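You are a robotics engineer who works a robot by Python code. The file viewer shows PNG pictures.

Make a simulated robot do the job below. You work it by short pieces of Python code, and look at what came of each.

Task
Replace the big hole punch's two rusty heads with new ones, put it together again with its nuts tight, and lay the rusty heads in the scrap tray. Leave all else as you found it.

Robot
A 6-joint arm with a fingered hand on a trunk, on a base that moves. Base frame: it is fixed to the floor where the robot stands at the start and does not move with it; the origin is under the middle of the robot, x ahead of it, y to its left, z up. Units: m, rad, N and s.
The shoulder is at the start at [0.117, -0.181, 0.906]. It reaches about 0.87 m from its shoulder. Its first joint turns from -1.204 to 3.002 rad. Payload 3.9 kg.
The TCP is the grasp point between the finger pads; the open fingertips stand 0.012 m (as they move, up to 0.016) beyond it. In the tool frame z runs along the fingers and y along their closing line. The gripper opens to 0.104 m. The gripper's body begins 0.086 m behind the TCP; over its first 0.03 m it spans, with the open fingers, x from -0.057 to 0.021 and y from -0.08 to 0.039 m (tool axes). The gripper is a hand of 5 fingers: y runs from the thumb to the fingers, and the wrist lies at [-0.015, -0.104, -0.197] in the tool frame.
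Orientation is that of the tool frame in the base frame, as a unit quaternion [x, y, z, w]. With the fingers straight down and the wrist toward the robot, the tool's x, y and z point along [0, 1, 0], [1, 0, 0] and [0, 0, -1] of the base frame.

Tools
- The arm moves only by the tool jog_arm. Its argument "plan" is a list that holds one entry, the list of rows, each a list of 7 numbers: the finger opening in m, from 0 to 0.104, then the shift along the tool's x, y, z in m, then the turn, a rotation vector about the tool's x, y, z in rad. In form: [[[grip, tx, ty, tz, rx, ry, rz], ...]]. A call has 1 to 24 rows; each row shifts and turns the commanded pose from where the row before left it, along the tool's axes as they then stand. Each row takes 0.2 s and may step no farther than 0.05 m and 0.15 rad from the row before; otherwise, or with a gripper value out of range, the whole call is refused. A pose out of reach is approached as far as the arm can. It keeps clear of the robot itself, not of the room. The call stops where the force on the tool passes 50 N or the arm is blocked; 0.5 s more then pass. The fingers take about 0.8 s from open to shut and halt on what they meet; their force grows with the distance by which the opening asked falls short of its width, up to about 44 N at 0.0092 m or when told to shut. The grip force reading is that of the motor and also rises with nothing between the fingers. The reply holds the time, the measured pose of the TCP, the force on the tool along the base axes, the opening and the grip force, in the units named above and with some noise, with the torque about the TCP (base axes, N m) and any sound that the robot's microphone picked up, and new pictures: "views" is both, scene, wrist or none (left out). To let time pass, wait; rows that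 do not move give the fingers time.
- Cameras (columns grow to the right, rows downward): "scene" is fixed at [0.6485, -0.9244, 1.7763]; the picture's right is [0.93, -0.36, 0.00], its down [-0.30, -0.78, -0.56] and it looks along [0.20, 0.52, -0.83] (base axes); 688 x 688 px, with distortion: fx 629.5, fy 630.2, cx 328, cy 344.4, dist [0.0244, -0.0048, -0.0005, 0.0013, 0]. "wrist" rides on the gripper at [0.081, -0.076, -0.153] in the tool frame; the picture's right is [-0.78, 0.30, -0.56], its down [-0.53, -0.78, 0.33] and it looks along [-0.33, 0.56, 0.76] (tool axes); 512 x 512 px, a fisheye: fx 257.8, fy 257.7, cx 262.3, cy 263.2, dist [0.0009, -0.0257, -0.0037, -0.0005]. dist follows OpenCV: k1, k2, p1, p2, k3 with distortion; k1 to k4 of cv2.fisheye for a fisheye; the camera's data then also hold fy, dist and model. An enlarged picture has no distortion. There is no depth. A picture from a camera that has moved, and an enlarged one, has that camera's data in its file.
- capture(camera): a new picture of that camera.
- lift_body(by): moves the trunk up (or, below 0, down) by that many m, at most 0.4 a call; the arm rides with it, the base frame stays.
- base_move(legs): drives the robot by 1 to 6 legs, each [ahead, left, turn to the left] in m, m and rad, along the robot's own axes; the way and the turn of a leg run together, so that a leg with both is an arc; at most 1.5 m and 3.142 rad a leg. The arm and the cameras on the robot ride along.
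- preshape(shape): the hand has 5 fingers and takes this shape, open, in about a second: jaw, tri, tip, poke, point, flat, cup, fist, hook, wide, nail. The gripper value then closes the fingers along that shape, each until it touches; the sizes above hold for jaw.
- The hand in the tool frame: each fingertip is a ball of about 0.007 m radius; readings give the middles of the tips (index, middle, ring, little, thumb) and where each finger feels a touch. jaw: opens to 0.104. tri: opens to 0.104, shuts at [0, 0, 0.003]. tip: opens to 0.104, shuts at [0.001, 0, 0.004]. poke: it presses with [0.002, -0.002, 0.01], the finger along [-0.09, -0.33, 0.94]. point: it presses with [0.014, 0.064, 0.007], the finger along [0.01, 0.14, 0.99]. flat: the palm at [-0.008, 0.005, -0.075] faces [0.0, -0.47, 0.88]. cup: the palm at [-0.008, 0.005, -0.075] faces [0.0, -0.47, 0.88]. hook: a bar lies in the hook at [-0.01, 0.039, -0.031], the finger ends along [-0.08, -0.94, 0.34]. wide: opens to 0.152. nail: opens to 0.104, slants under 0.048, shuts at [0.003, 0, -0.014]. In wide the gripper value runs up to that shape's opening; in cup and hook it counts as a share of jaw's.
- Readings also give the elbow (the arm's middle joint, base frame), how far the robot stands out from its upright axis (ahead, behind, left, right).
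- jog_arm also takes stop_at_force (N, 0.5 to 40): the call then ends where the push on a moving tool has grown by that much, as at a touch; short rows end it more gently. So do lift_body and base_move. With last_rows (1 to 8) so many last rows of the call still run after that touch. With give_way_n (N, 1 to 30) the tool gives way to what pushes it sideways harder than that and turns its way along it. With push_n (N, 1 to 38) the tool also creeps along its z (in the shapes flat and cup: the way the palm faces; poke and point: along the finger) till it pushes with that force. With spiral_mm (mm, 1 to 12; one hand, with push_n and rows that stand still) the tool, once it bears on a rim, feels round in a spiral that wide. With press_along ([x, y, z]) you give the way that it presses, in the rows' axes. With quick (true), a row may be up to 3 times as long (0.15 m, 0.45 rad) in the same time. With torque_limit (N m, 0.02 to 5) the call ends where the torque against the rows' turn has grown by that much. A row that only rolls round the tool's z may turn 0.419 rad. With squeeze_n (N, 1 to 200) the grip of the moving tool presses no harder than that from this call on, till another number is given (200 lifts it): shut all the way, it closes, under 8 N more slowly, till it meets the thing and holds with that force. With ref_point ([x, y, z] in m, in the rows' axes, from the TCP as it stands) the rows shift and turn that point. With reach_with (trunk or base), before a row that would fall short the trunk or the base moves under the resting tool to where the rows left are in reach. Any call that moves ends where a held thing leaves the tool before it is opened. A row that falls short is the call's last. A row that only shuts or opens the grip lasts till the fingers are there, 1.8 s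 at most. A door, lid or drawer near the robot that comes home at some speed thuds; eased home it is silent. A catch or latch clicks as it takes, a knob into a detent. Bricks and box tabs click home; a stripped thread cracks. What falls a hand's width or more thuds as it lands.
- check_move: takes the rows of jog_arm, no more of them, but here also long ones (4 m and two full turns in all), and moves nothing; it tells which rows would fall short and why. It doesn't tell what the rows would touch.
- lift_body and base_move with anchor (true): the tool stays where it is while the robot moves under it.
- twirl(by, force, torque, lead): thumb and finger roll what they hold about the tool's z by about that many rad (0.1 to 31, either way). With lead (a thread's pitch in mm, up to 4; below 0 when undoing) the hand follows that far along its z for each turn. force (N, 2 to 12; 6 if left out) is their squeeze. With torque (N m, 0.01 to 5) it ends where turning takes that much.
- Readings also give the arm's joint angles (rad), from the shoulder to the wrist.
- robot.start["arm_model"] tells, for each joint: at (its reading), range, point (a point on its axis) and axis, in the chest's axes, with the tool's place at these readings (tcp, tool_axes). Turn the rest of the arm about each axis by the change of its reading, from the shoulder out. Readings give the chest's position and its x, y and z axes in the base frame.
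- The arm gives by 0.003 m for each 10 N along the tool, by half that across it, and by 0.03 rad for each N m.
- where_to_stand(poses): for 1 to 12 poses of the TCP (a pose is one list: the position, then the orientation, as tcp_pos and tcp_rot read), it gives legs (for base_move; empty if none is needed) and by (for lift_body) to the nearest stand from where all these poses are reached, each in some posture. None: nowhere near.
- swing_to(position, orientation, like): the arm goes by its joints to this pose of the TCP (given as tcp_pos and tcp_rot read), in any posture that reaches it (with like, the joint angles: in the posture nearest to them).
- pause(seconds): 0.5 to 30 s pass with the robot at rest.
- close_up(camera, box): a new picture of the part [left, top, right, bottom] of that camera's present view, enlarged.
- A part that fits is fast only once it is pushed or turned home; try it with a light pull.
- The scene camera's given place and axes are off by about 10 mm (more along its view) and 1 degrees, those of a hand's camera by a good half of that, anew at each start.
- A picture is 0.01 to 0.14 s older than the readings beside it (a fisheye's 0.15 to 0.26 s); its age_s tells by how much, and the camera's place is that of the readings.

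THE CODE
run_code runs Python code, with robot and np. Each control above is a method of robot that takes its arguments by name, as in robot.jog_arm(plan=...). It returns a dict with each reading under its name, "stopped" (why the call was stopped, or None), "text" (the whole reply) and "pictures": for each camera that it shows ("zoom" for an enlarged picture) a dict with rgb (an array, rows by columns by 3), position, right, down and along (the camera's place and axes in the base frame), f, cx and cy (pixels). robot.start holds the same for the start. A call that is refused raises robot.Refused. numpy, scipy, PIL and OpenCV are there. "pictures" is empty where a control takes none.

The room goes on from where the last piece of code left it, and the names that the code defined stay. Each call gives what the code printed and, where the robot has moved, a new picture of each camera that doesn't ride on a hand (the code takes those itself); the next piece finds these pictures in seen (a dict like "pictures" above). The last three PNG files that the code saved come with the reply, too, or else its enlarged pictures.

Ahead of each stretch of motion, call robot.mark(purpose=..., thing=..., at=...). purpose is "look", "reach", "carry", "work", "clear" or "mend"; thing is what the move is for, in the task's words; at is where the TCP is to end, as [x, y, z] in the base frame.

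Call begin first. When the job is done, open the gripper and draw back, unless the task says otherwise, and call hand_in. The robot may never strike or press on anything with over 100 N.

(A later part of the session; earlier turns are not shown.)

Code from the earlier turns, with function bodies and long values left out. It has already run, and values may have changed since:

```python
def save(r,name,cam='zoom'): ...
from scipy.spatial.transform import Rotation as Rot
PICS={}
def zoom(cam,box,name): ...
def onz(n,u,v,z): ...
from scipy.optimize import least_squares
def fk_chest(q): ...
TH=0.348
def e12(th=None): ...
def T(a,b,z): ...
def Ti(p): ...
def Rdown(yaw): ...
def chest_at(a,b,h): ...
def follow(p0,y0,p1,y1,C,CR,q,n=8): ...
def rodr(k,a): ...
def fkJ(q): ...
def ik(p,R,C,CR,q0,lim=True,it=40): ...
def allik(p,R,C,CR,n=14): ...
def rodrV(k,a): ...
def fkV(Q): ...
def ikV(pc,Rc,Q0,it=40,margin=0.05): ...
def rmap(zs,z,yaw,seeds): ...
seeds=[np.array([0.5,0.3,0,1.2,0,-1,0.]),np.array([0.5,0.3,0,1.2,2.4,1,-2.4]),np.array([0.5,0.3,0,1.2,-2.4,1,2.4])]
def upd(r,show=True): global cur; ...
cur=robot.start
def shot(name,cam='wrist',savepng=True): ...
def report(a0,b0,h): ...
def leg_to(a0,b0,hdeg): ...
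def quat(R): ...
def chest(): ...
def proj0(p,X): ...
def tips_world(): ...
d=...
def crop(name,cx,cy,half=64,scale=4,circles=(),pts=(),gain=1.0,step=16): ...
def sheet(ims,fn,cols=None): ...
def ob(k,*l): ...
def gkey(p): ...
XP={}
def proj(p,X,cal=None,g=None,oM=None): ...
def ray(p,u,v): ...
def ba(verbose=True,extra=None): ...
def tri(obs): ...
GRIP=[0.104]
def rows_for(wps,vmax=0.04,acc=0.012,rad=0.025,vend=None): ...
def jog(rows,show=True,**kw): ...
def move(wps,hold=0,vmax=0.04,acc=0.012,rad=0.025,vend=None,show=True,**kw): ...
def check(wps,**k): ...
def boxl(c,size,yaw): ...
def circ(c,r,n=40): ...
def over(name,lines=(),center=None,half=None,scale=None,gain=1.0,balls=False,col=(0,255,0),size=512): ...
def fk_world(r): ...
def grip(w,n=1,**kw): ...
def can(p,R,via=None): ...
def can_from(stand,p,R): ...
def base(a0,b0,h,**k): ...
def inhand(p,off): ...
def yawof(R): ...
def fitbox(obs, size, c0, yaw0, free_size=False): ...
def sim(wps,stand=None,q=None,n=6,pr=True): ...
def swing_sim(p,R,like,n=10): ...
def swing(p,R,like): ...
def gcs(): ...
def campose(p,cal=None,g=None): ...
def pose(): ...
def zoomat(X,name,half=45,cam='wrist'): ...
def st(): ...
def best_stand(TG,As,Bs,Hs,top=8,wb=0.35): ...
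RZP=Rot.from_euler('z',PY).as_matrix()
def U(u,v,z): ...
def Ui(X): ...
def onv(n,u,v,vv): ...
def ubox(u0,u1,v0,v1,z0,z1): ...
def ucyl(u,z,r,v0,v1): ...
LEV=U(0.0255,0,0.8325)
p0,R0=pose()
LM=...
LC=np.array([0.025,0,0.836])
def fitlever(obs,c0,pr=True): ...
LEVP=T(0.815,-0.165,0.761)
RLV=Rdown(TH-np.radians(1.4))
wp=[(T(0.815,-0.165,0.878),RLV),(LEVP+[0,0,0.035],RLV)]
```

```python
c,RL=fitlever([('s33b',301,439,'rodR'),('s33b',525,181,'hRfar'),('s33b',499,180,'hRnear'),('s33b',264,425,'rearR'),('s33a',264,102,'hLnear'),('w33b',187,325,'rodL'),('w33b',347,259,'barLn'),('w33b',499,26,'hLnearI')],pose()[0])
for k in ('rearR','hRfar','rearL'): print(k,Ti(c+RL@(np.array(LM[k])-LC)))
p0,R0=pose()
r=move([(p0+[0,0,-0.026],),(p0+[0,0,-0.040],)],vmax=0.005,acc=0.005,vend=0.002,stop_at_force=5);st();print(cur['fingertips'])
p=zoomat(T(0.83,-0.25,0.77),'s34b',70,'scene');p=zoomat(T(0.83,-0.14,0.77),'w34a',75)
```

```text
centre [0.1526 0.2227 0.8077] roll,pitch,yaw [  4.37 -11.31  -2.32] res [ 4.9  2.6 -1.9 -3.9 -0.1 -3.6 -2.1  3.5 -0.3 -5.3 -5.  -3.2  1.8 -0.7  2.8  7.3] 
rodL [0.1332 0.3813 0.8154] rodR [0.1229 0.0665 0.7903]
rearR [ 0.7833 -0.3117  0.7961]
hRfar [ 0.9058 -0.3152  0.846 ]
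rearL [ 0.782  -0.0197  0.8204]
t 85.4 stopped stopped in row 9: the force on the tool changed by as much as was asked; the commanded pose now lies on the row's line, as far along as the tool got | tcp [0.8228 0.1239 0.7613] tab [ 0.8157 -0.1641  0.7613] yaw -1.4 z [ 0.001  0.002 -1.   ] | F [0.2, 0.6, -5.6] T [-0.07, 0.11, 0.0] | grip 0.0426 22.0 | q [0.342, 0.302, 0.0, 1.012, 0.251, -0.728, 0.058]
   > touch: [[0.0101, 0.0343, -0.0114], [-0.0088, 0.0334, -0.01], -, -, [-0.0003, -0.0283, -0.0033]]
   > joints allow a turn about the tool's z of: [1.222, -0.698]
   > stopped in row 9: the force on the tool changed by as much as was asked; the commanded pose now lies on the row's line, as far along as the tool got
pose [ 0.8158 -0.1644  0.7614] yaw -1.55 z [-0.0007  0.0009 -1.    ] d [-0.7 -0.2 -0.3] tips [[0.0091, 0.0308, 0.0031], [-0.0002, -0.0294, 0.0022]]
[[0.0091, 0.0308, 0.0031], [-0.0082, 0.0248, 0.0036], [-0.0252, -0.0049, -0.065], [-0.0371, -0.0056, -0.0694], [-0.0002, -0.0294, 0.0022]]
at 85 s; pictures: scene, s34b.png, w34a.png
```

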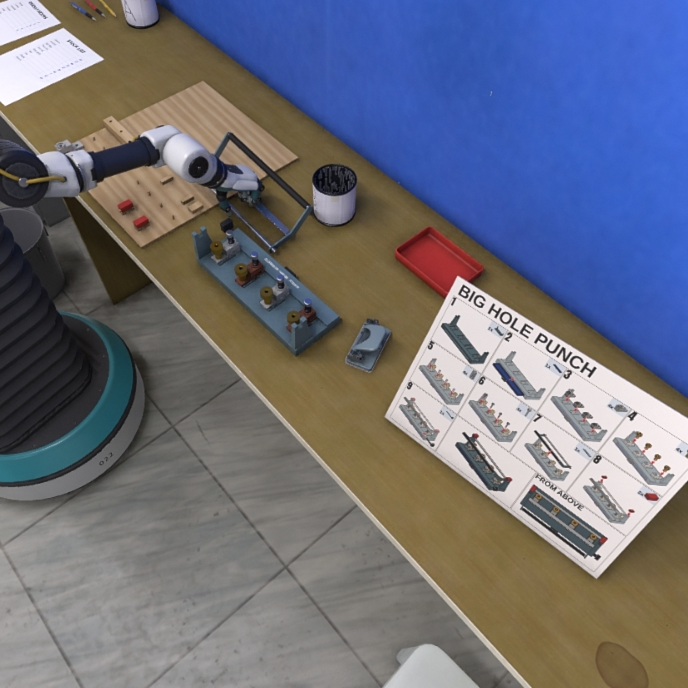

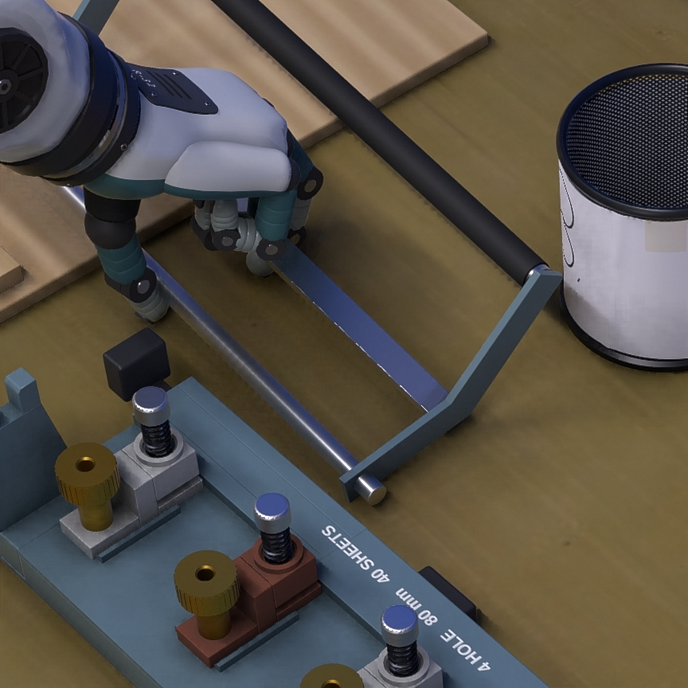

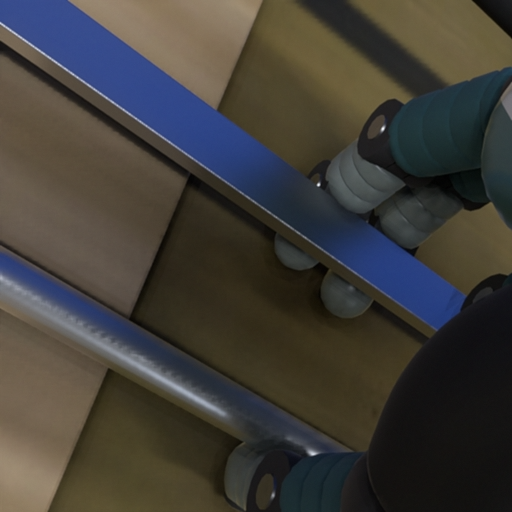

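```python
LEVP=pose()
robot.mark(purpose='clear',thing="the punch's lever",at=[float(x) for x in LEVP[0]+[0,0,0.08]])
r=jog([[w,0,0,0,0,0,0] for w in (0.040,0.0435,0.047,0.0505,0.054,0.0575,0.061,0.066,0.074)]);st();print(cur['fingertips'])
p=zoomat(T(0.83,-0.25,0.77),'s35b',70,'scene');p=zoomat(T(0.82,-0.15,0.76),'w35a',75);p=zoomat(T(0.83,-0.03,0.77),'w35b',75)
```

```text
t 88.3 stopped None | tcp [0.8233 0.1236 0.7614] tab [ 0.8161 -0.1646  0.7614] yaw -1.4 z [ 0.006  0.001 -1.   ] | F [-0.4, 0.6, 1.1] T [-0.02, -0.01, -0.02] | grip 0.0755 0.1 | q [0.344, 0.302, 0.0, 1.005, 0.251, -0.717, 0.056]
   > mean force: [-0.1, 0.05, -0.86]
   > touch: [-, [-0.013, 0.0443, 0.0121], -, -, [0.0035, -0.0505, 0.0103]]
   > joints allow a turn about the tool's z of: [1.222, -0.698]
pose [ 0.8162 -0.1646  0.7612] yaw -1.50 z [ 0.0052 -0.0003 -1.    ] d [ 0.2 -0.1 -0.5] tips [[0.0094, 0.0437, 0.0038], [0.0006, -0.0454, 0.0028]]
[[0.0094, 0.0437, 0.0038], [-0.0093, 0.0438, 0.0044], [-0.0249, -0.0064, -0.0551], [-0.0359, -0.0089, -0.0612], [0.0006, -0.0454, 0.0028]]
at 88 s; pictures: scene, s35b.png, w35a.png, w35b.png
```

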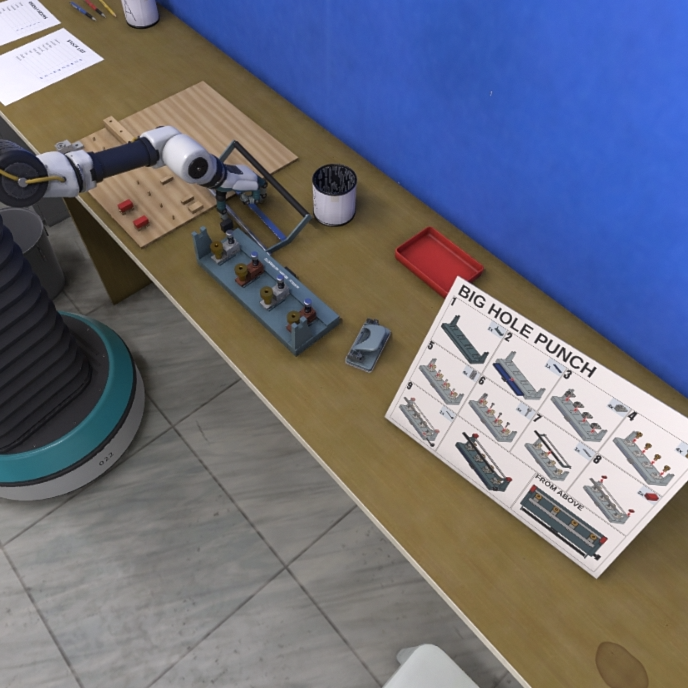

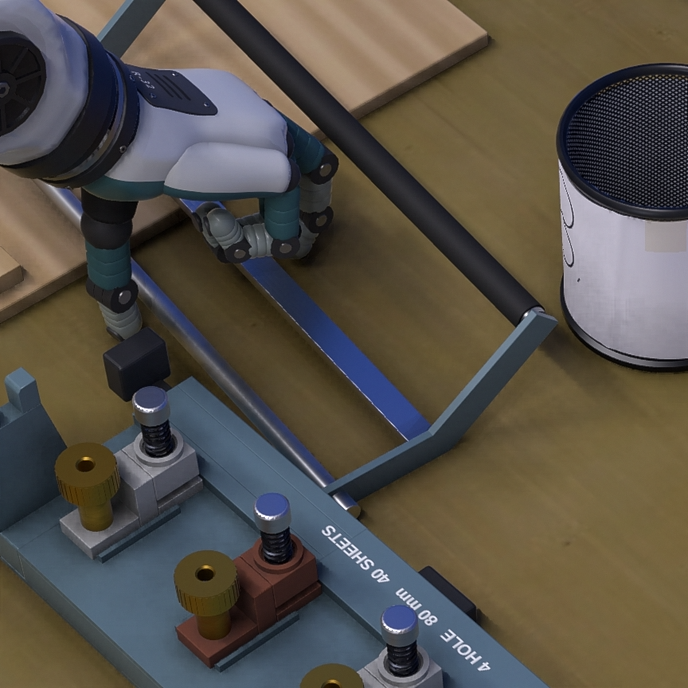

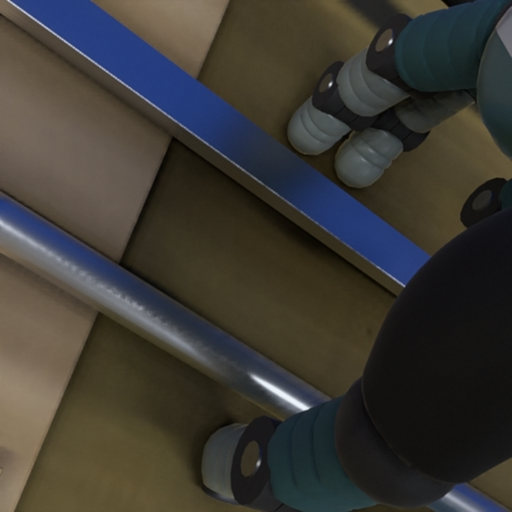

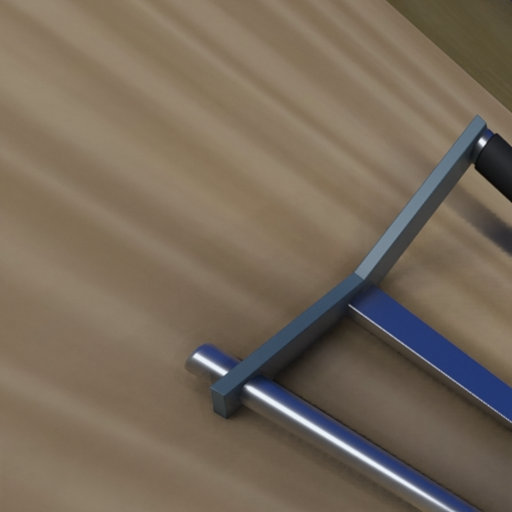

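```python
LEVREST=fitlever([('s35b',557,320,'hRfar'),('s35b',539,317,'hRnear'),('s35b',325,490,'rearR'),('s35b',434,434,'elbR'),('w35b',197,357,'rodL'),('w35b',348,300,'barLn'),('w35b',486,121,'hLnearI'),('w35b',211,387,'rearL')],pose()[0])
c,RL=LEVREST
for k in ('rearR','hRfar','rearL'): print(k,Ti(c+RL@(np.array(LM[k])-LC)))
p=zoomat(U(0.03,0.04,0.80),'s36h2',26,'scene');p=zoomat(U(0.03,-0.12,0.80),'s36h4',26,'scene');p=zoomat(T(0.625,0.21,0.77),'s36n',30,'scene')
```

```text
centre [0.149  0.2225 0.7611] roll,pitch,yaw [ 1.97 -2.72 -5.24] res [ 2.2 -3.   1.1 -5.1 -3.7  7.9  4.1 -0.7 -1.  -6.7  2.   3.8  2.3  4.7 -4.2  0.7] 
rodL [0.1384 0.382  0.7657] rodR [0.1098 0.0675 0.7542]
rearR [ 0.7717 -0.3104  0.7611]
hRfar [ 0.9    -0.3185  0.7923]
rearL [ 0.7875 -0.018   0.7728]
at 88 s; pictures: s36h2.png, s36h4.png, s36n.png
```

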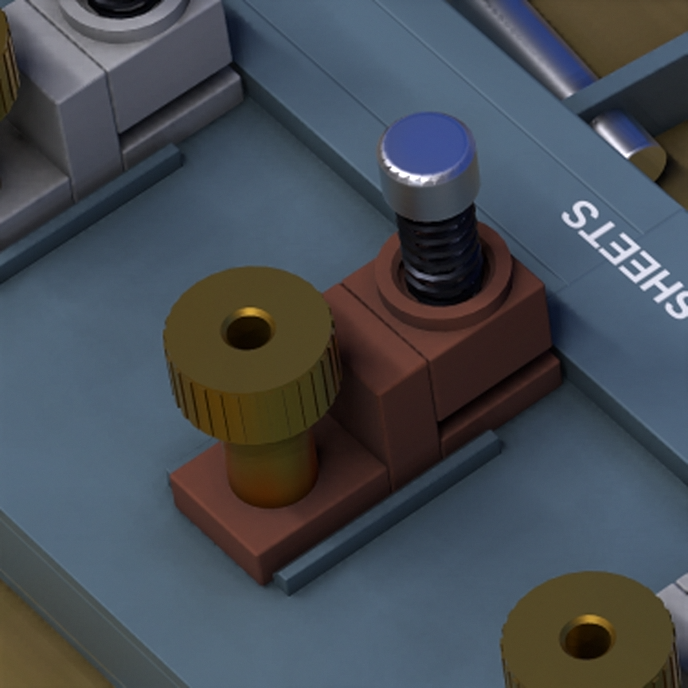

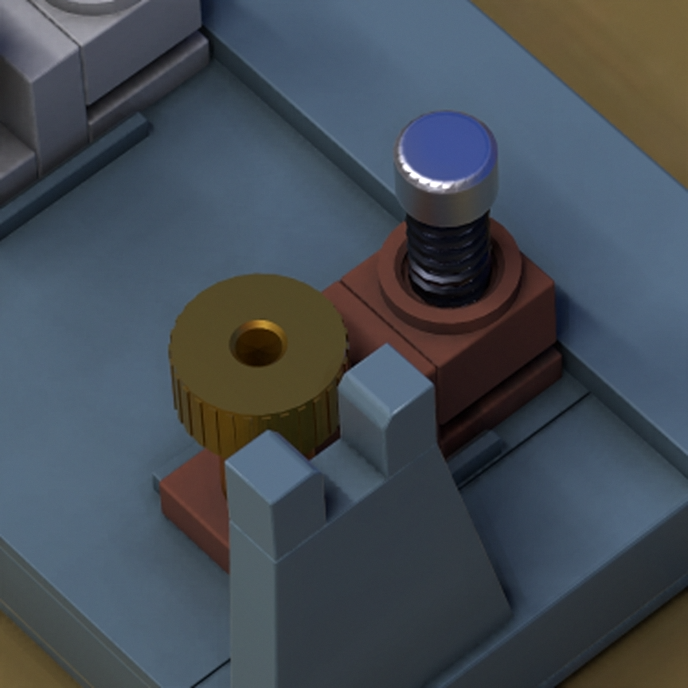

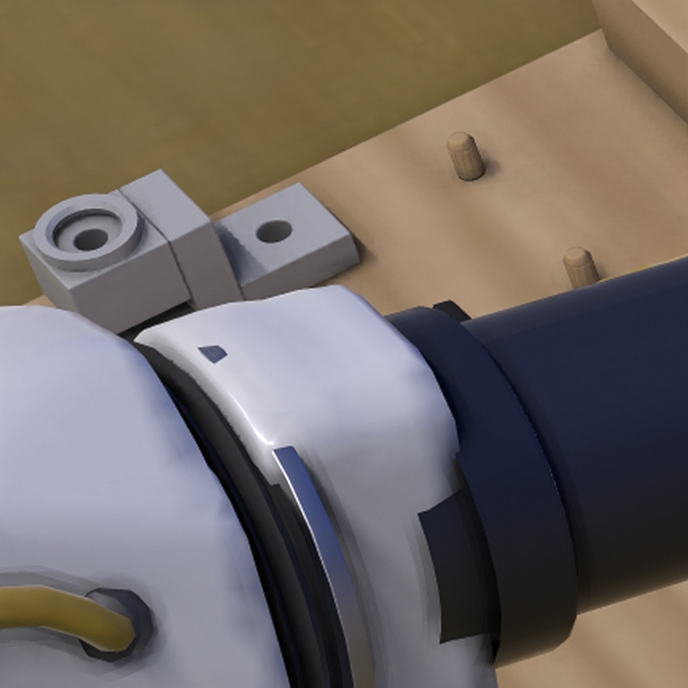

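```python
ob('pin2',('s36h2',427,148,2),('w31a',94,114),('w30a',108,87),('s33b',185,518))
ob('pin3',('w31a',320,259),('s32b',85,215),('s33b',334,651))
ob('pin1',('w31b',464,312),('w30b',484,272),('s33b',44,393),('w32b',374,456))
ob('nut2',('s36h2',248,329,2));ob('nut3',('s36h2',588,637,2));ob('nut4',('s36h4',258,343,2));ob('nut1',('w30b',377,418),('w29b',389,438,2),('w27b',374,411,2))
ob('fLn',('w27b',92,356,2),('w29b',80,362,2),('w30b',84,356,2),('w31b',148,383,2));ob('fLf',('w27b',188,271,2),('w29b',189,273,2))
ob('fRn',('s36h4',270,464,2));ob('fRf',('s36h4',386,378,2))
ob('t2a',('s36h2',170,476,2),('w24a',30,253,2),('w24b',370,474,2));ob('t2b',('s36h2',260,554,2),('w24a',95,277,3),('w24b',437,503,3))
ob('t1a',('w24b',93,338),('w30b',284,495),('w31b',298,485),('s5a',441,590,2))
ba(verbose=['x'])
PO=(XP['capL']+XP['capR'])/2;PO[2]=0
PY=np.arctan2(*(XP['capL']-XP['capR']+XP['nut1']-XP['nut4'])[[1,0]])-np.pi/2;RP=Rdown(PY);RZP=Rot.from_euler('z',PY).as_matrix();print(np.degrees(PY-TH),Ti(PO))
for k in ['pin1','pin2','pin3','nut1','nut2','nut3','nut4','fLn','fLf','fRn','fRf','t2a','t2b','t1a']: print(k,Ui(XP[k]))
print('pin4',Ui(onz('s36h4',446,149,XP['pin3'][2])))
def ucirc(u,v,z,r): return circ(U(u,v,z),r)
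def headmodel(v,du=0):
    L=ucirc(0.015+du,v,0.816,0.012)+ucirc(0.015+du,v,0.804,0.012)+ucirc(0.015+du,v,0.779,0.0062)+ucirc(0.048+du,v,0.832,0.007)+ucirc(0.048+du,v,0.824,0.007)+ucirc(0.048+du,v,0.799,0.0098)+ucirc(0.048+du,v,0.799,0.007)
    return L+ubox(0.003+du,0.028+du,v-0.01,v+0.01,0.771,0.779)+ubox(0.028+du,0.059+du,v-0.01,v+0.01,0.771,0.796)
sheet([over('s36h2',headmodel(0.04),scale=1),over('w31a',headmodel(0.04)+headmodel(-0.04),center=(200,270),half=170,scale=2)],'a.png',2)
```

```text
wrist [ 0.0062  0.0042  0.0068 -0.0049  0.0007 -0.0124] [0.001  0.0012 0.0013 0.0006 0.0008 0.0009]
scene [-0.0091 -0.0064 -0.004  -0.003   0.0014  0.0026] [0.0031 0.003  0.0021 0.0032 0.0034 0.004 ] cost 107.33844283826915 279
[('w0b', 'board_nr', [-1.8, 3.6]), ('w2a', 'nut1', [-3.1, -1.3]), ('w2a', 'capL', [2.6, -2.2]), ('w2a', 'handleL', [-1.6, 7.5]), ('s0a', 'nut3', [-0.5, 4.0]), ('s0a', 'nut4', [-1.9, 2.7]), ('w5a', 'nut1', [-1.7, 3.0]), ('s5a', 'nut2', [-6.4, 3.2]), ('w6a', 'nut1', [-1.4, 4.0]), ('w6a', 'upl', [3.0, -1.3]), ('w24b', 'nut1', [-1.0, -2.7]), ('w24b', 'barLn', [2.5, 3.2]), ('w30b', 'pin1', [-0.5, 4.1]), ('w30b', 't1a', [-0.6, -2.8]), ('w24a', 't2b', [-2.6, 1.8]), ('s36h2', 'nut2', [2.6, -2.3]), ('s36h4', 'nut4', [1.3, -6.9]), ('w9a', 'fLf', [-0.6, 4.1]), ('w21a', 'fRf', [-1.4, 3.1]), ('s33b', 'pin3', [-0.6, -2.9]), ('w4t', 'known', [-0.2, -10.0]), ('w4i', 'known', [1.1, 11.2]), ('s4t', 'known', [-3.2, -6.2]), ('s4t', 'known', [2.0, 3.1])]
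2.1034492424110662 [ 0.674  -0.3937  0.    ]
pin1 [0.0502 0.1205 0.8269]
pin2 [0.0497 0.0399 0.8279]
pin3 [ 0.0494 -0.0402  0.8281]
nut1 [0.0146 0.12   0.8151]
nut2 [0.0141 0.0398 0.8154]
nut3 [ 0.0139 -0.04    0.8156]
nut4 [ 0.0143 -0.1199  0.8164]
fLn [-0.0109  0.1522  0.8434]
fLf [0.0103 0.1527 0.8426]
fRn [-0.0112 -0.154   0.8447]
fRf [ 0.0101 -0.1537  0.8448]
t2a [0.0019 0.0513 0.78  ]
t2b [0.0027 0.0298 0.7801]
t1a [0.0015 0.1305 0.781 ]
pin4 [ 0.0503 -0.1197  0.8281]
at 88 s; pictures: a.png
```

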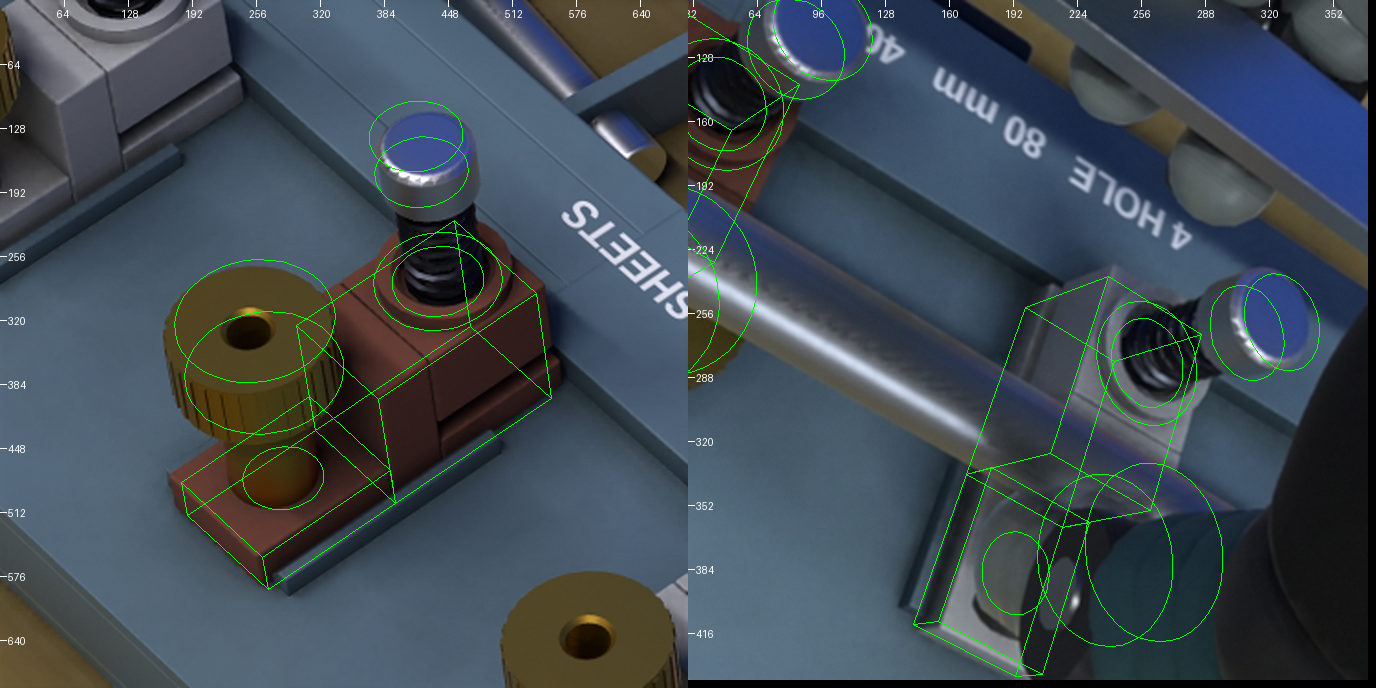

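```python
for k,uv,vv in [('nut top',(250,329.5),.04),('nut knurl bottom',(257,380),.04),('nut foot',(273,473),.04),('pin top',(428,148),.04),('pin head bottom',(432,185),.04),('ring top',(444,267),.04),('tab corner top',(260,554),.029),('tab corner L',(170,476),.051),('tab corner bottom',(265,585),.029),('block rear top',(375,399),.029),('block front top',(546,287),.029),('die front bottom',(565,382),.029),('die front top',(561,356),.029),('block front bottom',(551,342),.029),('tab/block',(386,470),.029),('rail rear top',(286,578),.026),('rail front top',(501,440),.026),('rail rear bottom',(289,595),.026)]:
    print(k,onv('s36h2',*uv,vv).round(4))
for k,uv,vv in [('nut top',(259,345),-.12),('pin top',(446,149),-.12),('ring top',(450,262),-.12)]: print(k,onv('s36h4',*uv,vv).round(4))
o,M=campose(PICS['s36h2']);print(PICS['s36h2']['f']/((U(0.03,0.04,0.81)-o)@M)[2])
```

```text
nut top [0.014  0.04   0.8147]
nut knurl bottom [0.0136 0.04   0.8033]
nut foot [0.0134 0.04   0.7814]
pin top [0.0499 0.04   0.8279]
pin head bottom [0.0496 0.04   0.8198]
ring top [0.0495 0.04   0.801 ]
tab corner top [0.0022 0.029  0.7812]
tab corner L [0.0019 0.051  0.7804]
tab corner bottom [0.0021 0.029  0.7738]
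block rear top [0.0268 0.029  0.7978]
block front top [0.0602 0.029  0.7973]
die front bottom [0.0613 0.029  0.7739]
die front top [0.0613 0.029  0.7802]
block front bottom [0.0598 0.029  0.7847]
tab/block [0.0267 0.029  0.781 ]
rail rear top [0.0042 0.026  0.7765]
rail front top [0.0462 0.026  0.7749]
rail rear bottom [0.0042 0.026  0.7723]
nut top [ 0.014  -0.12    0.8147]
pin top [ 0.0501 -0.12    0.8285]
ring top [ 0.0498 -0.12    0.8018]
6618.833863278442
at 88 s; pictures: none, as the robot has not moved
```

```python
def Ry(deg): return Rdown(TH+np.radians(deg))
def cond(X,yaw,stand=None):
    C,CR=chest();CR=Rot.from_matrix(CR).as_matrix()
    if stand is not None:
        CR=Rot.from_euler('z',TH+np.radians(stand[2])).as_matrix();C=T(stand[0],stand[1],0)+CR@np.array([-0.0255,-0.004,C[2]])
    q,e=ik(X,Ry(yaw),C,CR,seeds[0]);sv=np.linalg.svd(fkJ(q)[2])[1][-1]
    return '%d:%.3f/%.2f'%(yaw,sv if e<1e-3 else -e,q[1]+0.4*min(q[0],.55))
for k,X,ys in [('pin2',U(0.05,0.04,0.827),(-60,-45,-30,0,45)),('pin2up',U(0.05,0.04,0.88),(-60,-45,-30,0,45)),('pin4',U(0.05,-0.12,0.827),(-75,-60,-45,-30)),('pin4up',U(0.05,-0.12,0.88),(-75,-60,-45,-30)),('nut2',U(0.014,0.04,0.812),(-45,-30,0,30)),('nut4',U(0.014,-0.12,0.812),(-45,-30,-15,0))]+[(k,XP[k]+[0,0,0.025],(15,30,45,60,75,90)) for k in ('hole3','hole4','peg3','peg4','peg5','peg6','peg7','peg8')]:
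    print(k,Ti(X).round(3),' '.join(cond(X,y) for y in ys))
```

```text
pin2 [ 0.723 -0.352  0.827] -60:0.094/0.62 -45:0.091/0.65 -30:0.077/0.70 0:0.055/0.82 45:0.024/1.00
pin2up [ 0.723 -0.352  0.88 ] -60:0.085/0.69 -45:0.081/0.74 -30:0.074/0.80 0:0.055/0.93 45:0.042/1.05
pin4 [ 0.728 -0.512  0.827] -75:-0.019/0.88 -60:0.016/0.93 -45:0.021/0.95 -30:-0.002/1.02
pin4up [ 0.728 -0.512  0.88 ] -75:0.042/0.94 -60:0.049/0.95 -45:0.047/0.98 -30:0.039/1.02
nut2 [ 0.687 -0.353  0.812] -45:0.088/0.62 -30:0.073/0.67 0:0.049/0.80 30:0.049/0.92
nut4 [ 0.692 -0.513  0.812] -45:0.039/0.89 -30:0.028/0.95 -15:-0.015/1.06 0:-0.080/1.06
hole3 [0.733 0.155 0.811] 15:0.083/-0.29 30:0.093/-0.22 45:0.100/-0.13 60:0.103/-0.05 75:0.099/0.03 90:0.083/0.09
hole4 [0.733 0.105 0.811] 15:0.089/-0.19 30:0.096/-0.12 45:0.100/-0.03 60:0.102/0.05 75:0.099/0.12 90:0.086/0.18
peg3 [0.678 0.155 0.792] 15:-0.011/-0.40 30:0.090/-0.34 45:0.098/-0.25 60:0.101/-0.16 75:0.104/-0.08 90:0.102/-0.02
peg4 [0.678 0.105 0.792] 15:0.086/-0.31 30:0.094/-0.23 45:0.098/-0.13 60:0.100/-0.05 75:0.103/0.03 90:0.103/0.08
peg5 [0.679 0.049 0.793] 15:0.091/-0.17 30:0.095/-0.08 45:0.096/0.02 60:0.097/0.10 75:0.101/0.16 90:0.102/0.21
peg6 [0.679 0.001 0.793] 15:0.093/-0.04 30:0.093/0.06 45:0.093/0.15 60:0.095/0.23 75:0.099/0.29 90:0.097/0.32
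peg7 [ 0.68  -0.048  0.793] 15:0.092/0.11 30:0.089/0.20 45:0.088/0.29 60:0.091/0.37 75:0.095/0.41 90:0.089/0.43
peg8 [ 0.68  -0.097  0.793] 15:0.088/0.25 30:0.084/0.35 45:0.083/0.43 60:0.087/0.49 75:0.087/0.53 90:0.079/0.54
at 88 s; pictures: none, as the robot has not moved
```

```python
US,UP=0.0138,0.0498
def headmodel(v,nut=True,pin=True):
    L=ucirc(UP,v,0.8012,0.0104)+ucirc(UP,v,0.8012,0.008)+ubox(0.002,0.027,v-0.011,v+0.011,0.7735,0.781)+ubox(0.027,0.060,v-0.011,v+0.011,0.7735,0.798)
    if nut: L+=ucirc(US,v,0.815,0.013)+ucirc(US,v,0.815,0.004)
    if pin: L+=ucirc(UP,v,0.828,0.0075)
    return L
PIN2=U(UP,0.04,0.8272)
robot.mark(purpose='reach',thing="the first rusty head's pin",at=[float(x) for x in PIN2])
p0,R0=pose()
wp=[(p0+[0,0,0.05],),(T(0.78,-0.22,0.875),Ry(-15)),(PIN2+[0,0,0.045],Ry(-43),0.1)]
sim(wp);r=move(wp)
r=upd(robot.preshape(shape='tip'));GRIP[0]=0.104
p=zoomat(U(0.03,0.03,0.81),'w37a',60)
r=move([(PIN2+[0,0,0.03],Ry(-43),0.030),(PIN2+[0,0,0.016],Ry(-43),0.030)],vmax=0.008,acc=0.008,vend=0.004,hold=3);st()
p=zoomat(PIN2,'w38a',45);p=zoomat(PIN2,'s38a',30,'scene')
sheet([over('w38a',headmodel(0.04),balls=True,scale=1,gain=1.3),over('s38a',headmodel(0.04),balls=True,half=256,scale=1)],'a.png',2)
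```

```text
[ 0.816 -0.165  0.811] [ 0.3   0.34  1.21  0.25 -0.88  0.11] minsv 0.072 body 0.44
[ 0.78  -0.22   0.875] [ 0.15  0.5   1.52  0.22 -1.08  0.47] minsv 0.086 body 0.47
[ 0.722 -0.352  0.872] [-0.03  0.74  1.48  0.2  -1.08  1.03] minsv 0.083 body 0.59
t 91.0 stopped None | tcp [ 0.7997 -0.0859  0.8737] tab [ 0.7225 -0.3535  0.8737] yaw -42.9 z [ 0.002  0.001 -1.   ] | F [-0.4, -0.4, -0.5] T [-0.03, -0.01, -0.04] | grip 0.0969 0.0 | q [-0.045, 0.756, 0.0, 1.501, 0.209, -1.087, 1.038]
   > joints allow a turn about the tool's z of: [1.745, -1.745]
t 91.9 stopped None | tcp [ 0.7996 -0.0858  0.8734] tab [ 0.7224 -0.3533  0.8734] yaw -42.9 z [ 0.002  0.001 -1.   ] | F [-0.9, -0.7, -0.3] T [0.02, 0.04, -0.02] | grip 0.0995 0.0 | q [-0.045, 0.756, 0.0, 1.499, 0.208, -1.087, 1.037]
t 94.1 stopped None | tcp [ 0.7981 -0.084   0.8435] tab [ 0.7216 -0.3511  0.8435] yaw -42.9 z [ 0.002  0.001 -1.   ] | F [-0.3, -0.2, 0.2] T [-0.01, -0.01, -0.05] | grip 0.0264 0.0 | q [-0.014, 0.686, 0.0, 1.403, 0.152, -1.018, 1.007]
   > mean force: [0.16, -0.1, -0.24]
   > joints allow a turn about the tool's z of: [1.571, -1.571]
pose [ 0.7215 -0.351   0.8435] yaw -42.92 z [ 0.0012  0.0019 -1.    ] d [ 0.1 -0.4  0.2] tips [[0.0002, 0.0227, 0.0036], [-0.0001, -0.0232, 0.0036]]
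at 94 s; pictures: scene, w38a.png, s38a.png, a.png
```

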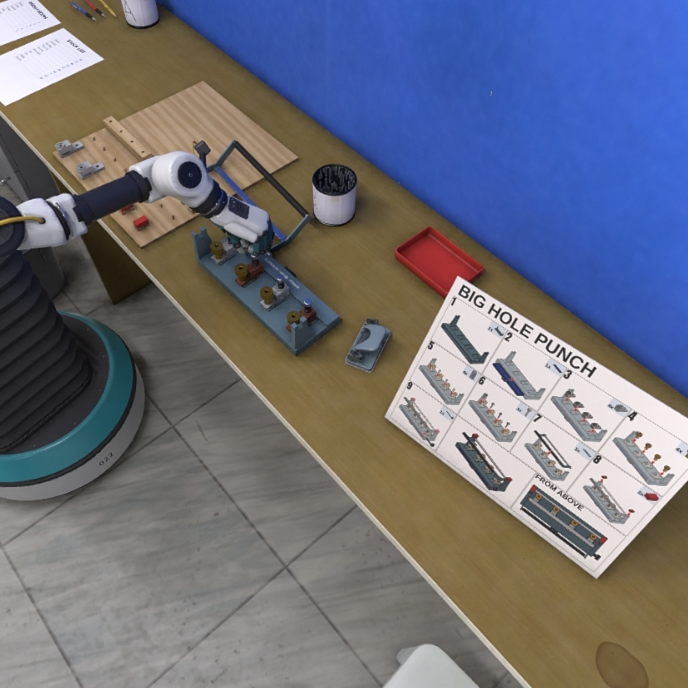

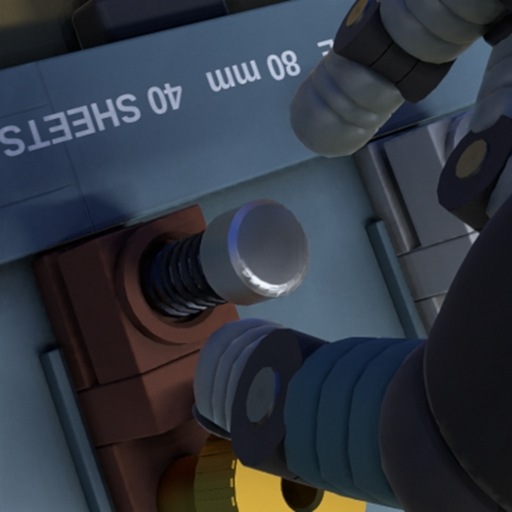

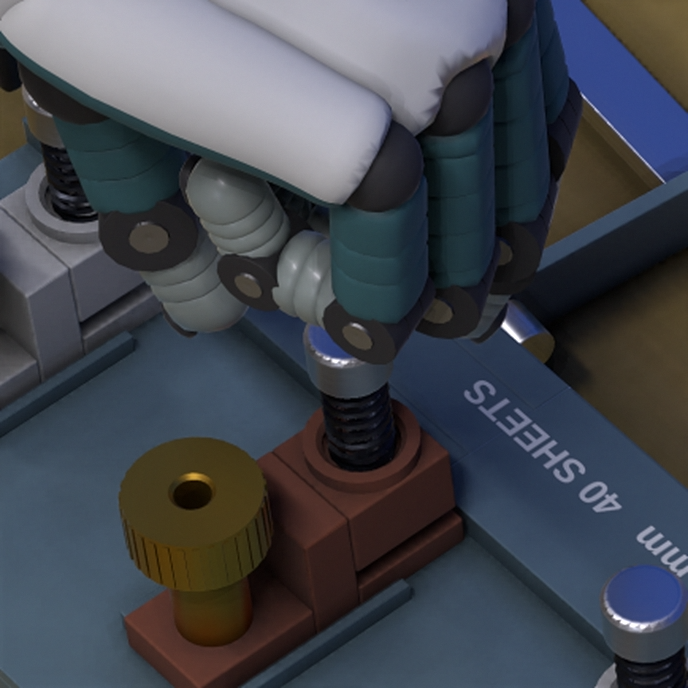

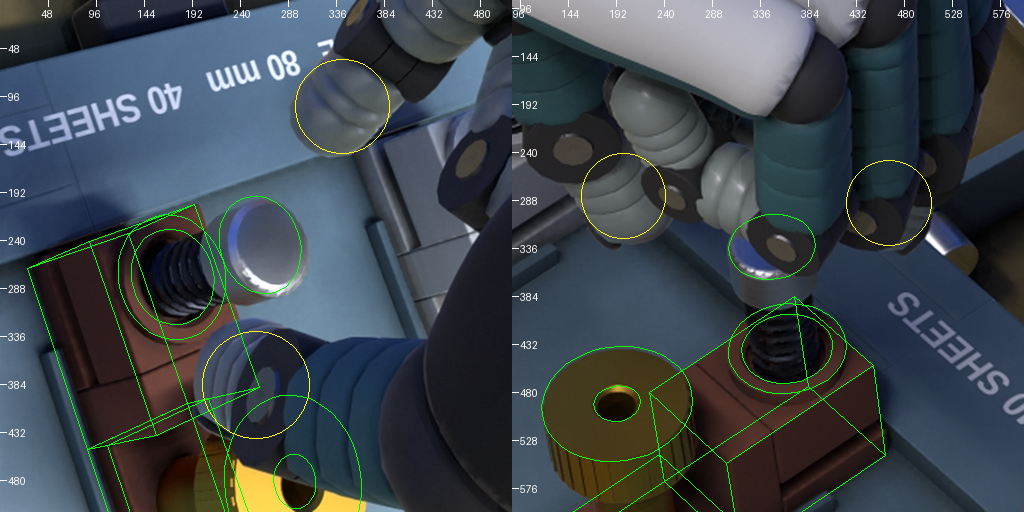

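```python
def seen(n,u,v,z): return onz(n,u,v,z)
X=seen('w38a',268,249,0.828);print(Ui(X))
tg=np.r_[X[:2],0.8272]
r=move([(tg,Ry(-43),0.030)],vmax=0.008,acc=0.006,vend=0.003);st()
p=zoomat(PIN2,'w39a',45)
r=grip(0.0,squeeze_n=6);st()
p=zoomat(PIN2,'w40a',45);p=zoomat(PIN2,'s40a',30,'scene')
```

```text
[0.0487 0.039  0.828 ]
t 95.0 stopped None | tcp [ 0.7989 -0.0869  0.8264] tab [ 0.7214 -0.3541  0.8264] yaw -42.9 z [-0.003 -0.007 -1.   ] | F [-0.3, -0.9, 1.0] T [0.04, -0.01, 0.0] | grip 0.0269 0.1 | q [0.009, 0.654, 0.0, 1.335, 0.124, -0.977, 0.988]
   > joints allow a turn about the tool's z of: [1.396, -1.571]
pose [ 0.721  -0.354   0.8264] yaw -42.79 z [-0.0074 -0.0041 -1.    ] d [-0.  -1.   0.4] tips [[0.0002, 0.0227, 0.0036], [-0.0001, -0.0232, 0.0036]]
t 96.6 stopped None | tcp [ 0.7989 -0.0868  0.8264] tab [ 0.7214 -0.354   0.8264] yaw -42.9 z [-0.003 -0.007 -1.   ] | F [0.4, -0.1, 0.3] T [0.0, 0.02, -0.05] | grip 0.0102 5.8 | q [0.009, 0.654, 0.0, 1.335, 0.124, -0.977, 0.988]
   > mean force: [-0.02, 0.13, 0.19]
   > touch: [[0.0012, 0.0072, 0.0041], -, -, -, [-0.0004, -0.0073, 0.0029]]
   > joints allow a turn about the tool's z of: [1.396, -1.571]
pose [ 0.721  -0.3539  0.8264] yaw -42.79 z [-0.0071 -0.0042 -1.    ] d [-0.1 -0.9  0.4] tips [[0.0011, 0.0116, 0.0039], [0.0008, -0.0133, 0.0027]]
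at 97 s; pictures: scene, w39a.png, w40a.png, s40a.png
```

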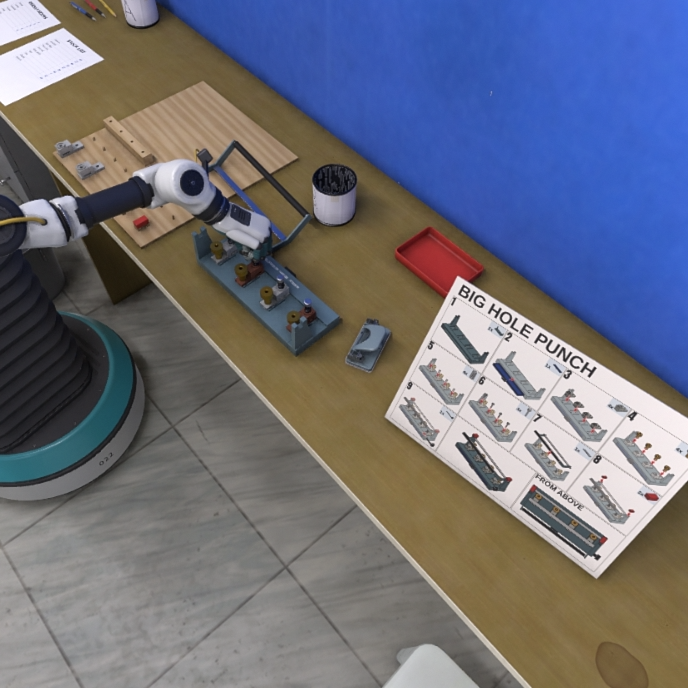

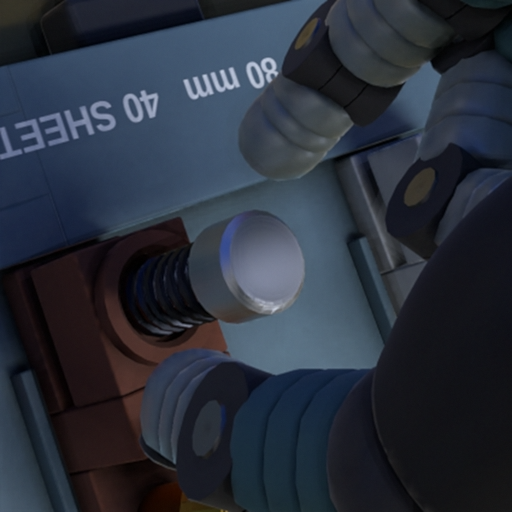

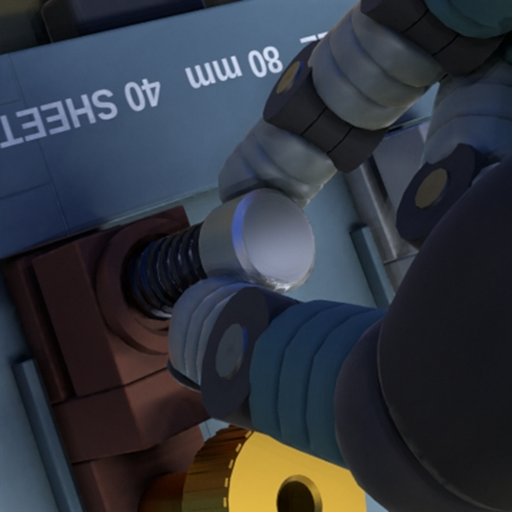

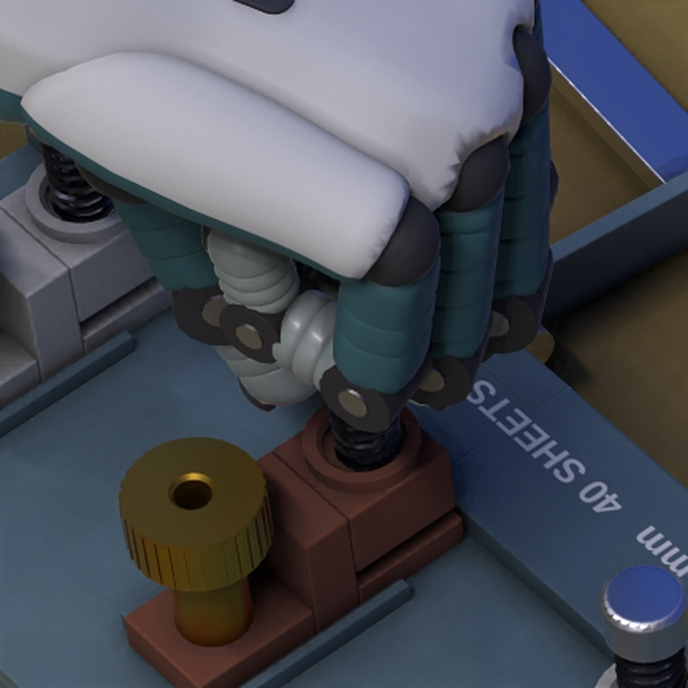

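```python
def totool(n,X): p=PICS[n];return p['R'].T@(X-p['P'])
Xa=seen('w39a',263,261,0.828);Xb=seen('w40a',277,241,0.828);print(totool('w39a',Xa),totool('w40a',Xb))
p0,R0=pose();d=Xa-Xb;d[2]=0
robot.mark(purpose='carry',thing="the first rusty head's pin",at=[float(x) for x in XP['hole3']+[0,0,0.015]])
r=move([(p0+d*0.9+[0,0,0.003],Ry(-43)),(p0+d*0.9+[0,0,0.052],Ry(-43))],vmax=0.01,acc=0.003,vend=0.006,rad=0.002,hold=1);st()
p=zoomat(PIN2+[0,0,0.025],'w41a',50);p=zoomat(PIN2+[0,0,0.02],'s41a',30,'scene')
```

```text
Traceback (most recent call last):
  File "code78", line 3, in <module>
    Xa=seen('w39a',263,261,0.828);Xb=seen('w40a',277,241,0.828);print(totool('w39a',Xa),totool('w40a',Xb))
TypeError: 'dict' object is not callable
at 97 s; pictures: none, as the robot has not moved
```

```python
Xa=onz('w39a',263,261,0.828);Xb=onz('w40a',277,241,0.828);print(totool('w39a',Xa),totool('w40a',Xb))
p0,R0=pose();d=Xa-Xb;d[2]=0
robot.mark(purpose='carry',thing="the first rusty head's pin",at=[float(x) for x in XP['hole3']+[0,0,0.015]])
r=move([(p0+d*0.9+[0,0,0.003],Ry(-43)),(p0+d*0.9+[0,0,0.052],Ry(-43))],vmax=0.01,acc=0.003,vend=0.006,rad=0.002,hold=1);st()
p=zoomat(PIN2+[0,0,0.025],'w41a',50);p=zoomat(PIN2+[0,0,0.02],'s41a',30,'scene')
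```

```text
[ 0.001  -0.0013 -0.0016] [-0.0005  0.0018 -0.0016]
t 99.3 stopped None | tcp [ 0.7988 -0.0847  0.8788] tab [ 0.722  -0.352   0.8788] yaw -43.4 z [-0.002  0.003 -1.   ] | F [-0.6, 0.3, -0.7] T [0.01, 0.03, -0.03] | grip 0.0098 6.0 | q [-0.049, 0.763, 0.0, 1.52, 0.213, -1.11, 1.051]
   > touch: [[0.001, 0.0073, 0.0045], -, -, -, [0.0004, -0.0078, 0.0037]]
   > joints allow a turn about the tool's z of: [1.745, -1.745]
pose [ 0.7214 -0.3515  0.8787] yaw -43.41 z [-0.0012  0.0032 -1.    ] d [ 0.7 -1.8  1. ] tips [[0.0011, 0.0116, 0.0039], [0.0008, -0.0133, 0.0027]]
at 99 s; pictures: scene, w41a.png, s41a.png
```

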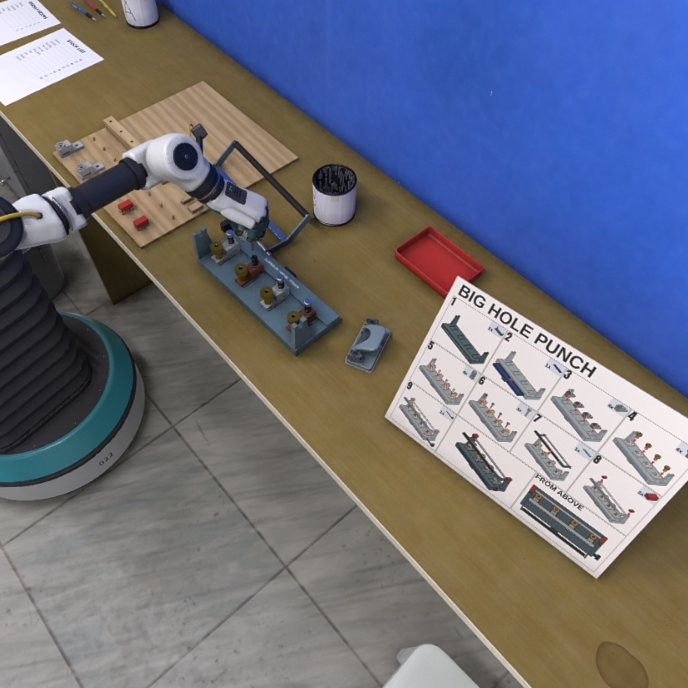

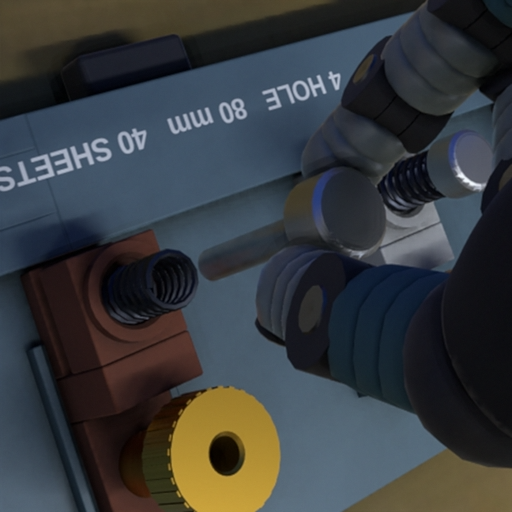

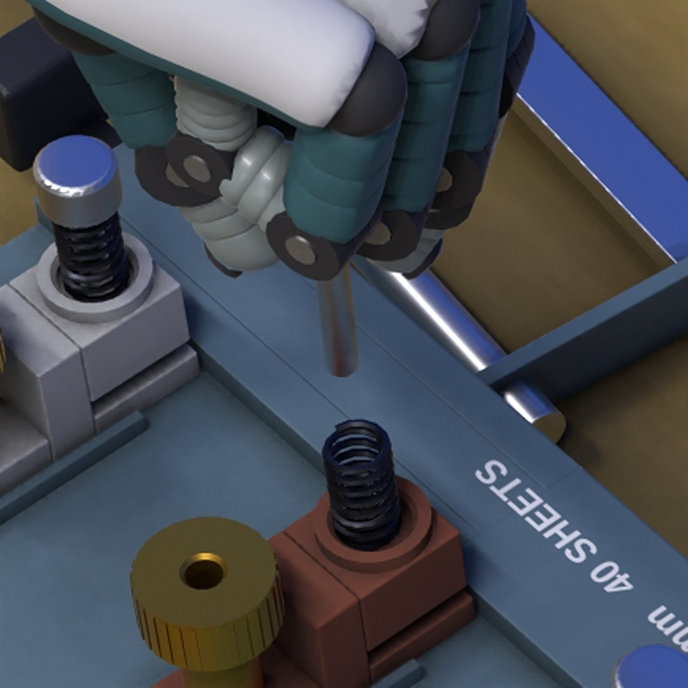

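```python
Xt,e=tri([('w41a',212,264),('s41a',342,365)]);print('tip',Ui(Xt),e,totool('w41a',Xt))
Xs,e=tri([('w41a',174,281),('s41a',357,445)]);print('spring top',Ui(Xs),e)
Xn,e=tri([('w41a',227,454),('s41a',204,571)]);print('nut',Ui(Xn),e)
print('top',totool('w41a',onz('w41a',353,211,PICS['w41a']['P'][2]+0.0016)))
ob('nut2',('w41a',227,454,1.5),('s41a',204,571,1.5))
TIP=totool('w41a',Xt)
H3=XP['hole3'].copy();R1=Ry(80)
tg=H3+[0,0,0.012]-R1@TIP
wp=[(T(0.73,-0.1,0.885),Ry(20)),(tg+[0,0,0.03],R1),(tg,R1)]
sim(wp);check(wp)
```

```text
tip [0.0495 0.0419 0.8395] [0.0004, 0.0004] [ 0.0014 -0.0004  0.0392]
spring top [0.0489 0.04   0.8209] [0.0004, 0.0004]
nut [0.0137 0.039  0.8162] [0.0005, 0.0005]
top [-0.0004  0.0022 -0.0016]
[ 0.73  -0.1    0.885] [ 0.03  0.41  1.83  0.47 -1.19 -0.07] minsv 0.082 body 0.43
[0.734 0.155 0.867] [ 0.43 -0.14  1.41  0.47 -1.57 -1.12] minsv 0.090 body 0.03
[0.734 0.155 0.837] [ 0.42 -0.13  1.31  0.48 -1.49 -1.16] minsv 0.100 body 0.04
20 every row is in reach
fingertips at the last pose, as now bent (base frame): [[0.633, 0.407, 0.831], [0.644, 0.395, 0.894], [0.662, 0.396, 0.901], [0.673, 0.396, 0.906], [0.638, 0.383, 0.832]]
at 99 s; pictures: scene
```

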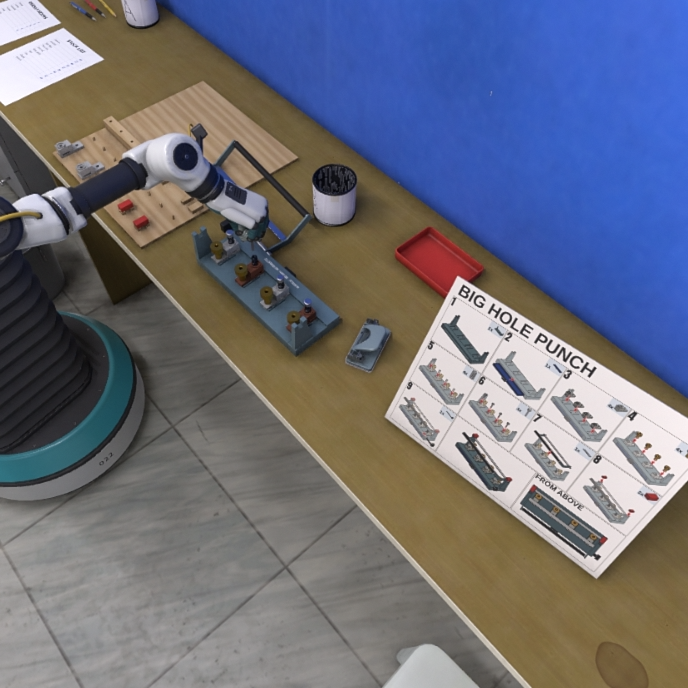

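```python
r=move(wp,hold=2);st()
p=zoomat(H3+[0,0,0.02],'w42a',50);p=zoomat(H3+[0,0,0.015],'s42a',30,'scene')
p=zoomat(XP['peg3'],'w42b',60)
```

```text
t 103.8 stopped None | tcp [0.6352 0.3952 0.8348] tab [0.7319 0.1549 0.8348] yaw 79.9 z [ 0.004 -0.004 -1.   ] | F [-0.3, -0.6, -1.4] T [0.02, -0.01, 0.02] | grip 0.0098 5.7 | q [0.405, -0.131, 0.0, 1.337, 0.466, -1.485, -1.166]
   > mean force: [0.34, 0.55, -0.55]
   > touch: [[-0.0002, 0.0064, 0.0042], -, -, -, [0.0001, -0.0058, 0.0026]]
   > joints allow a turn about the tool's z of: [0.175, -1.047]
pose [0.7322 0.1553 0.8346] yaw 79.82 z [ 0.0047 -0.0056 -1.    ] d [-0.5  0.4 -1.3] tips [[0.0011, 0.0116, 0.0039], [0.0008, -0.0133, 0.0027]]
at 104 s; pictures: scene, w42a.png, s42a.png, w42b.png
```

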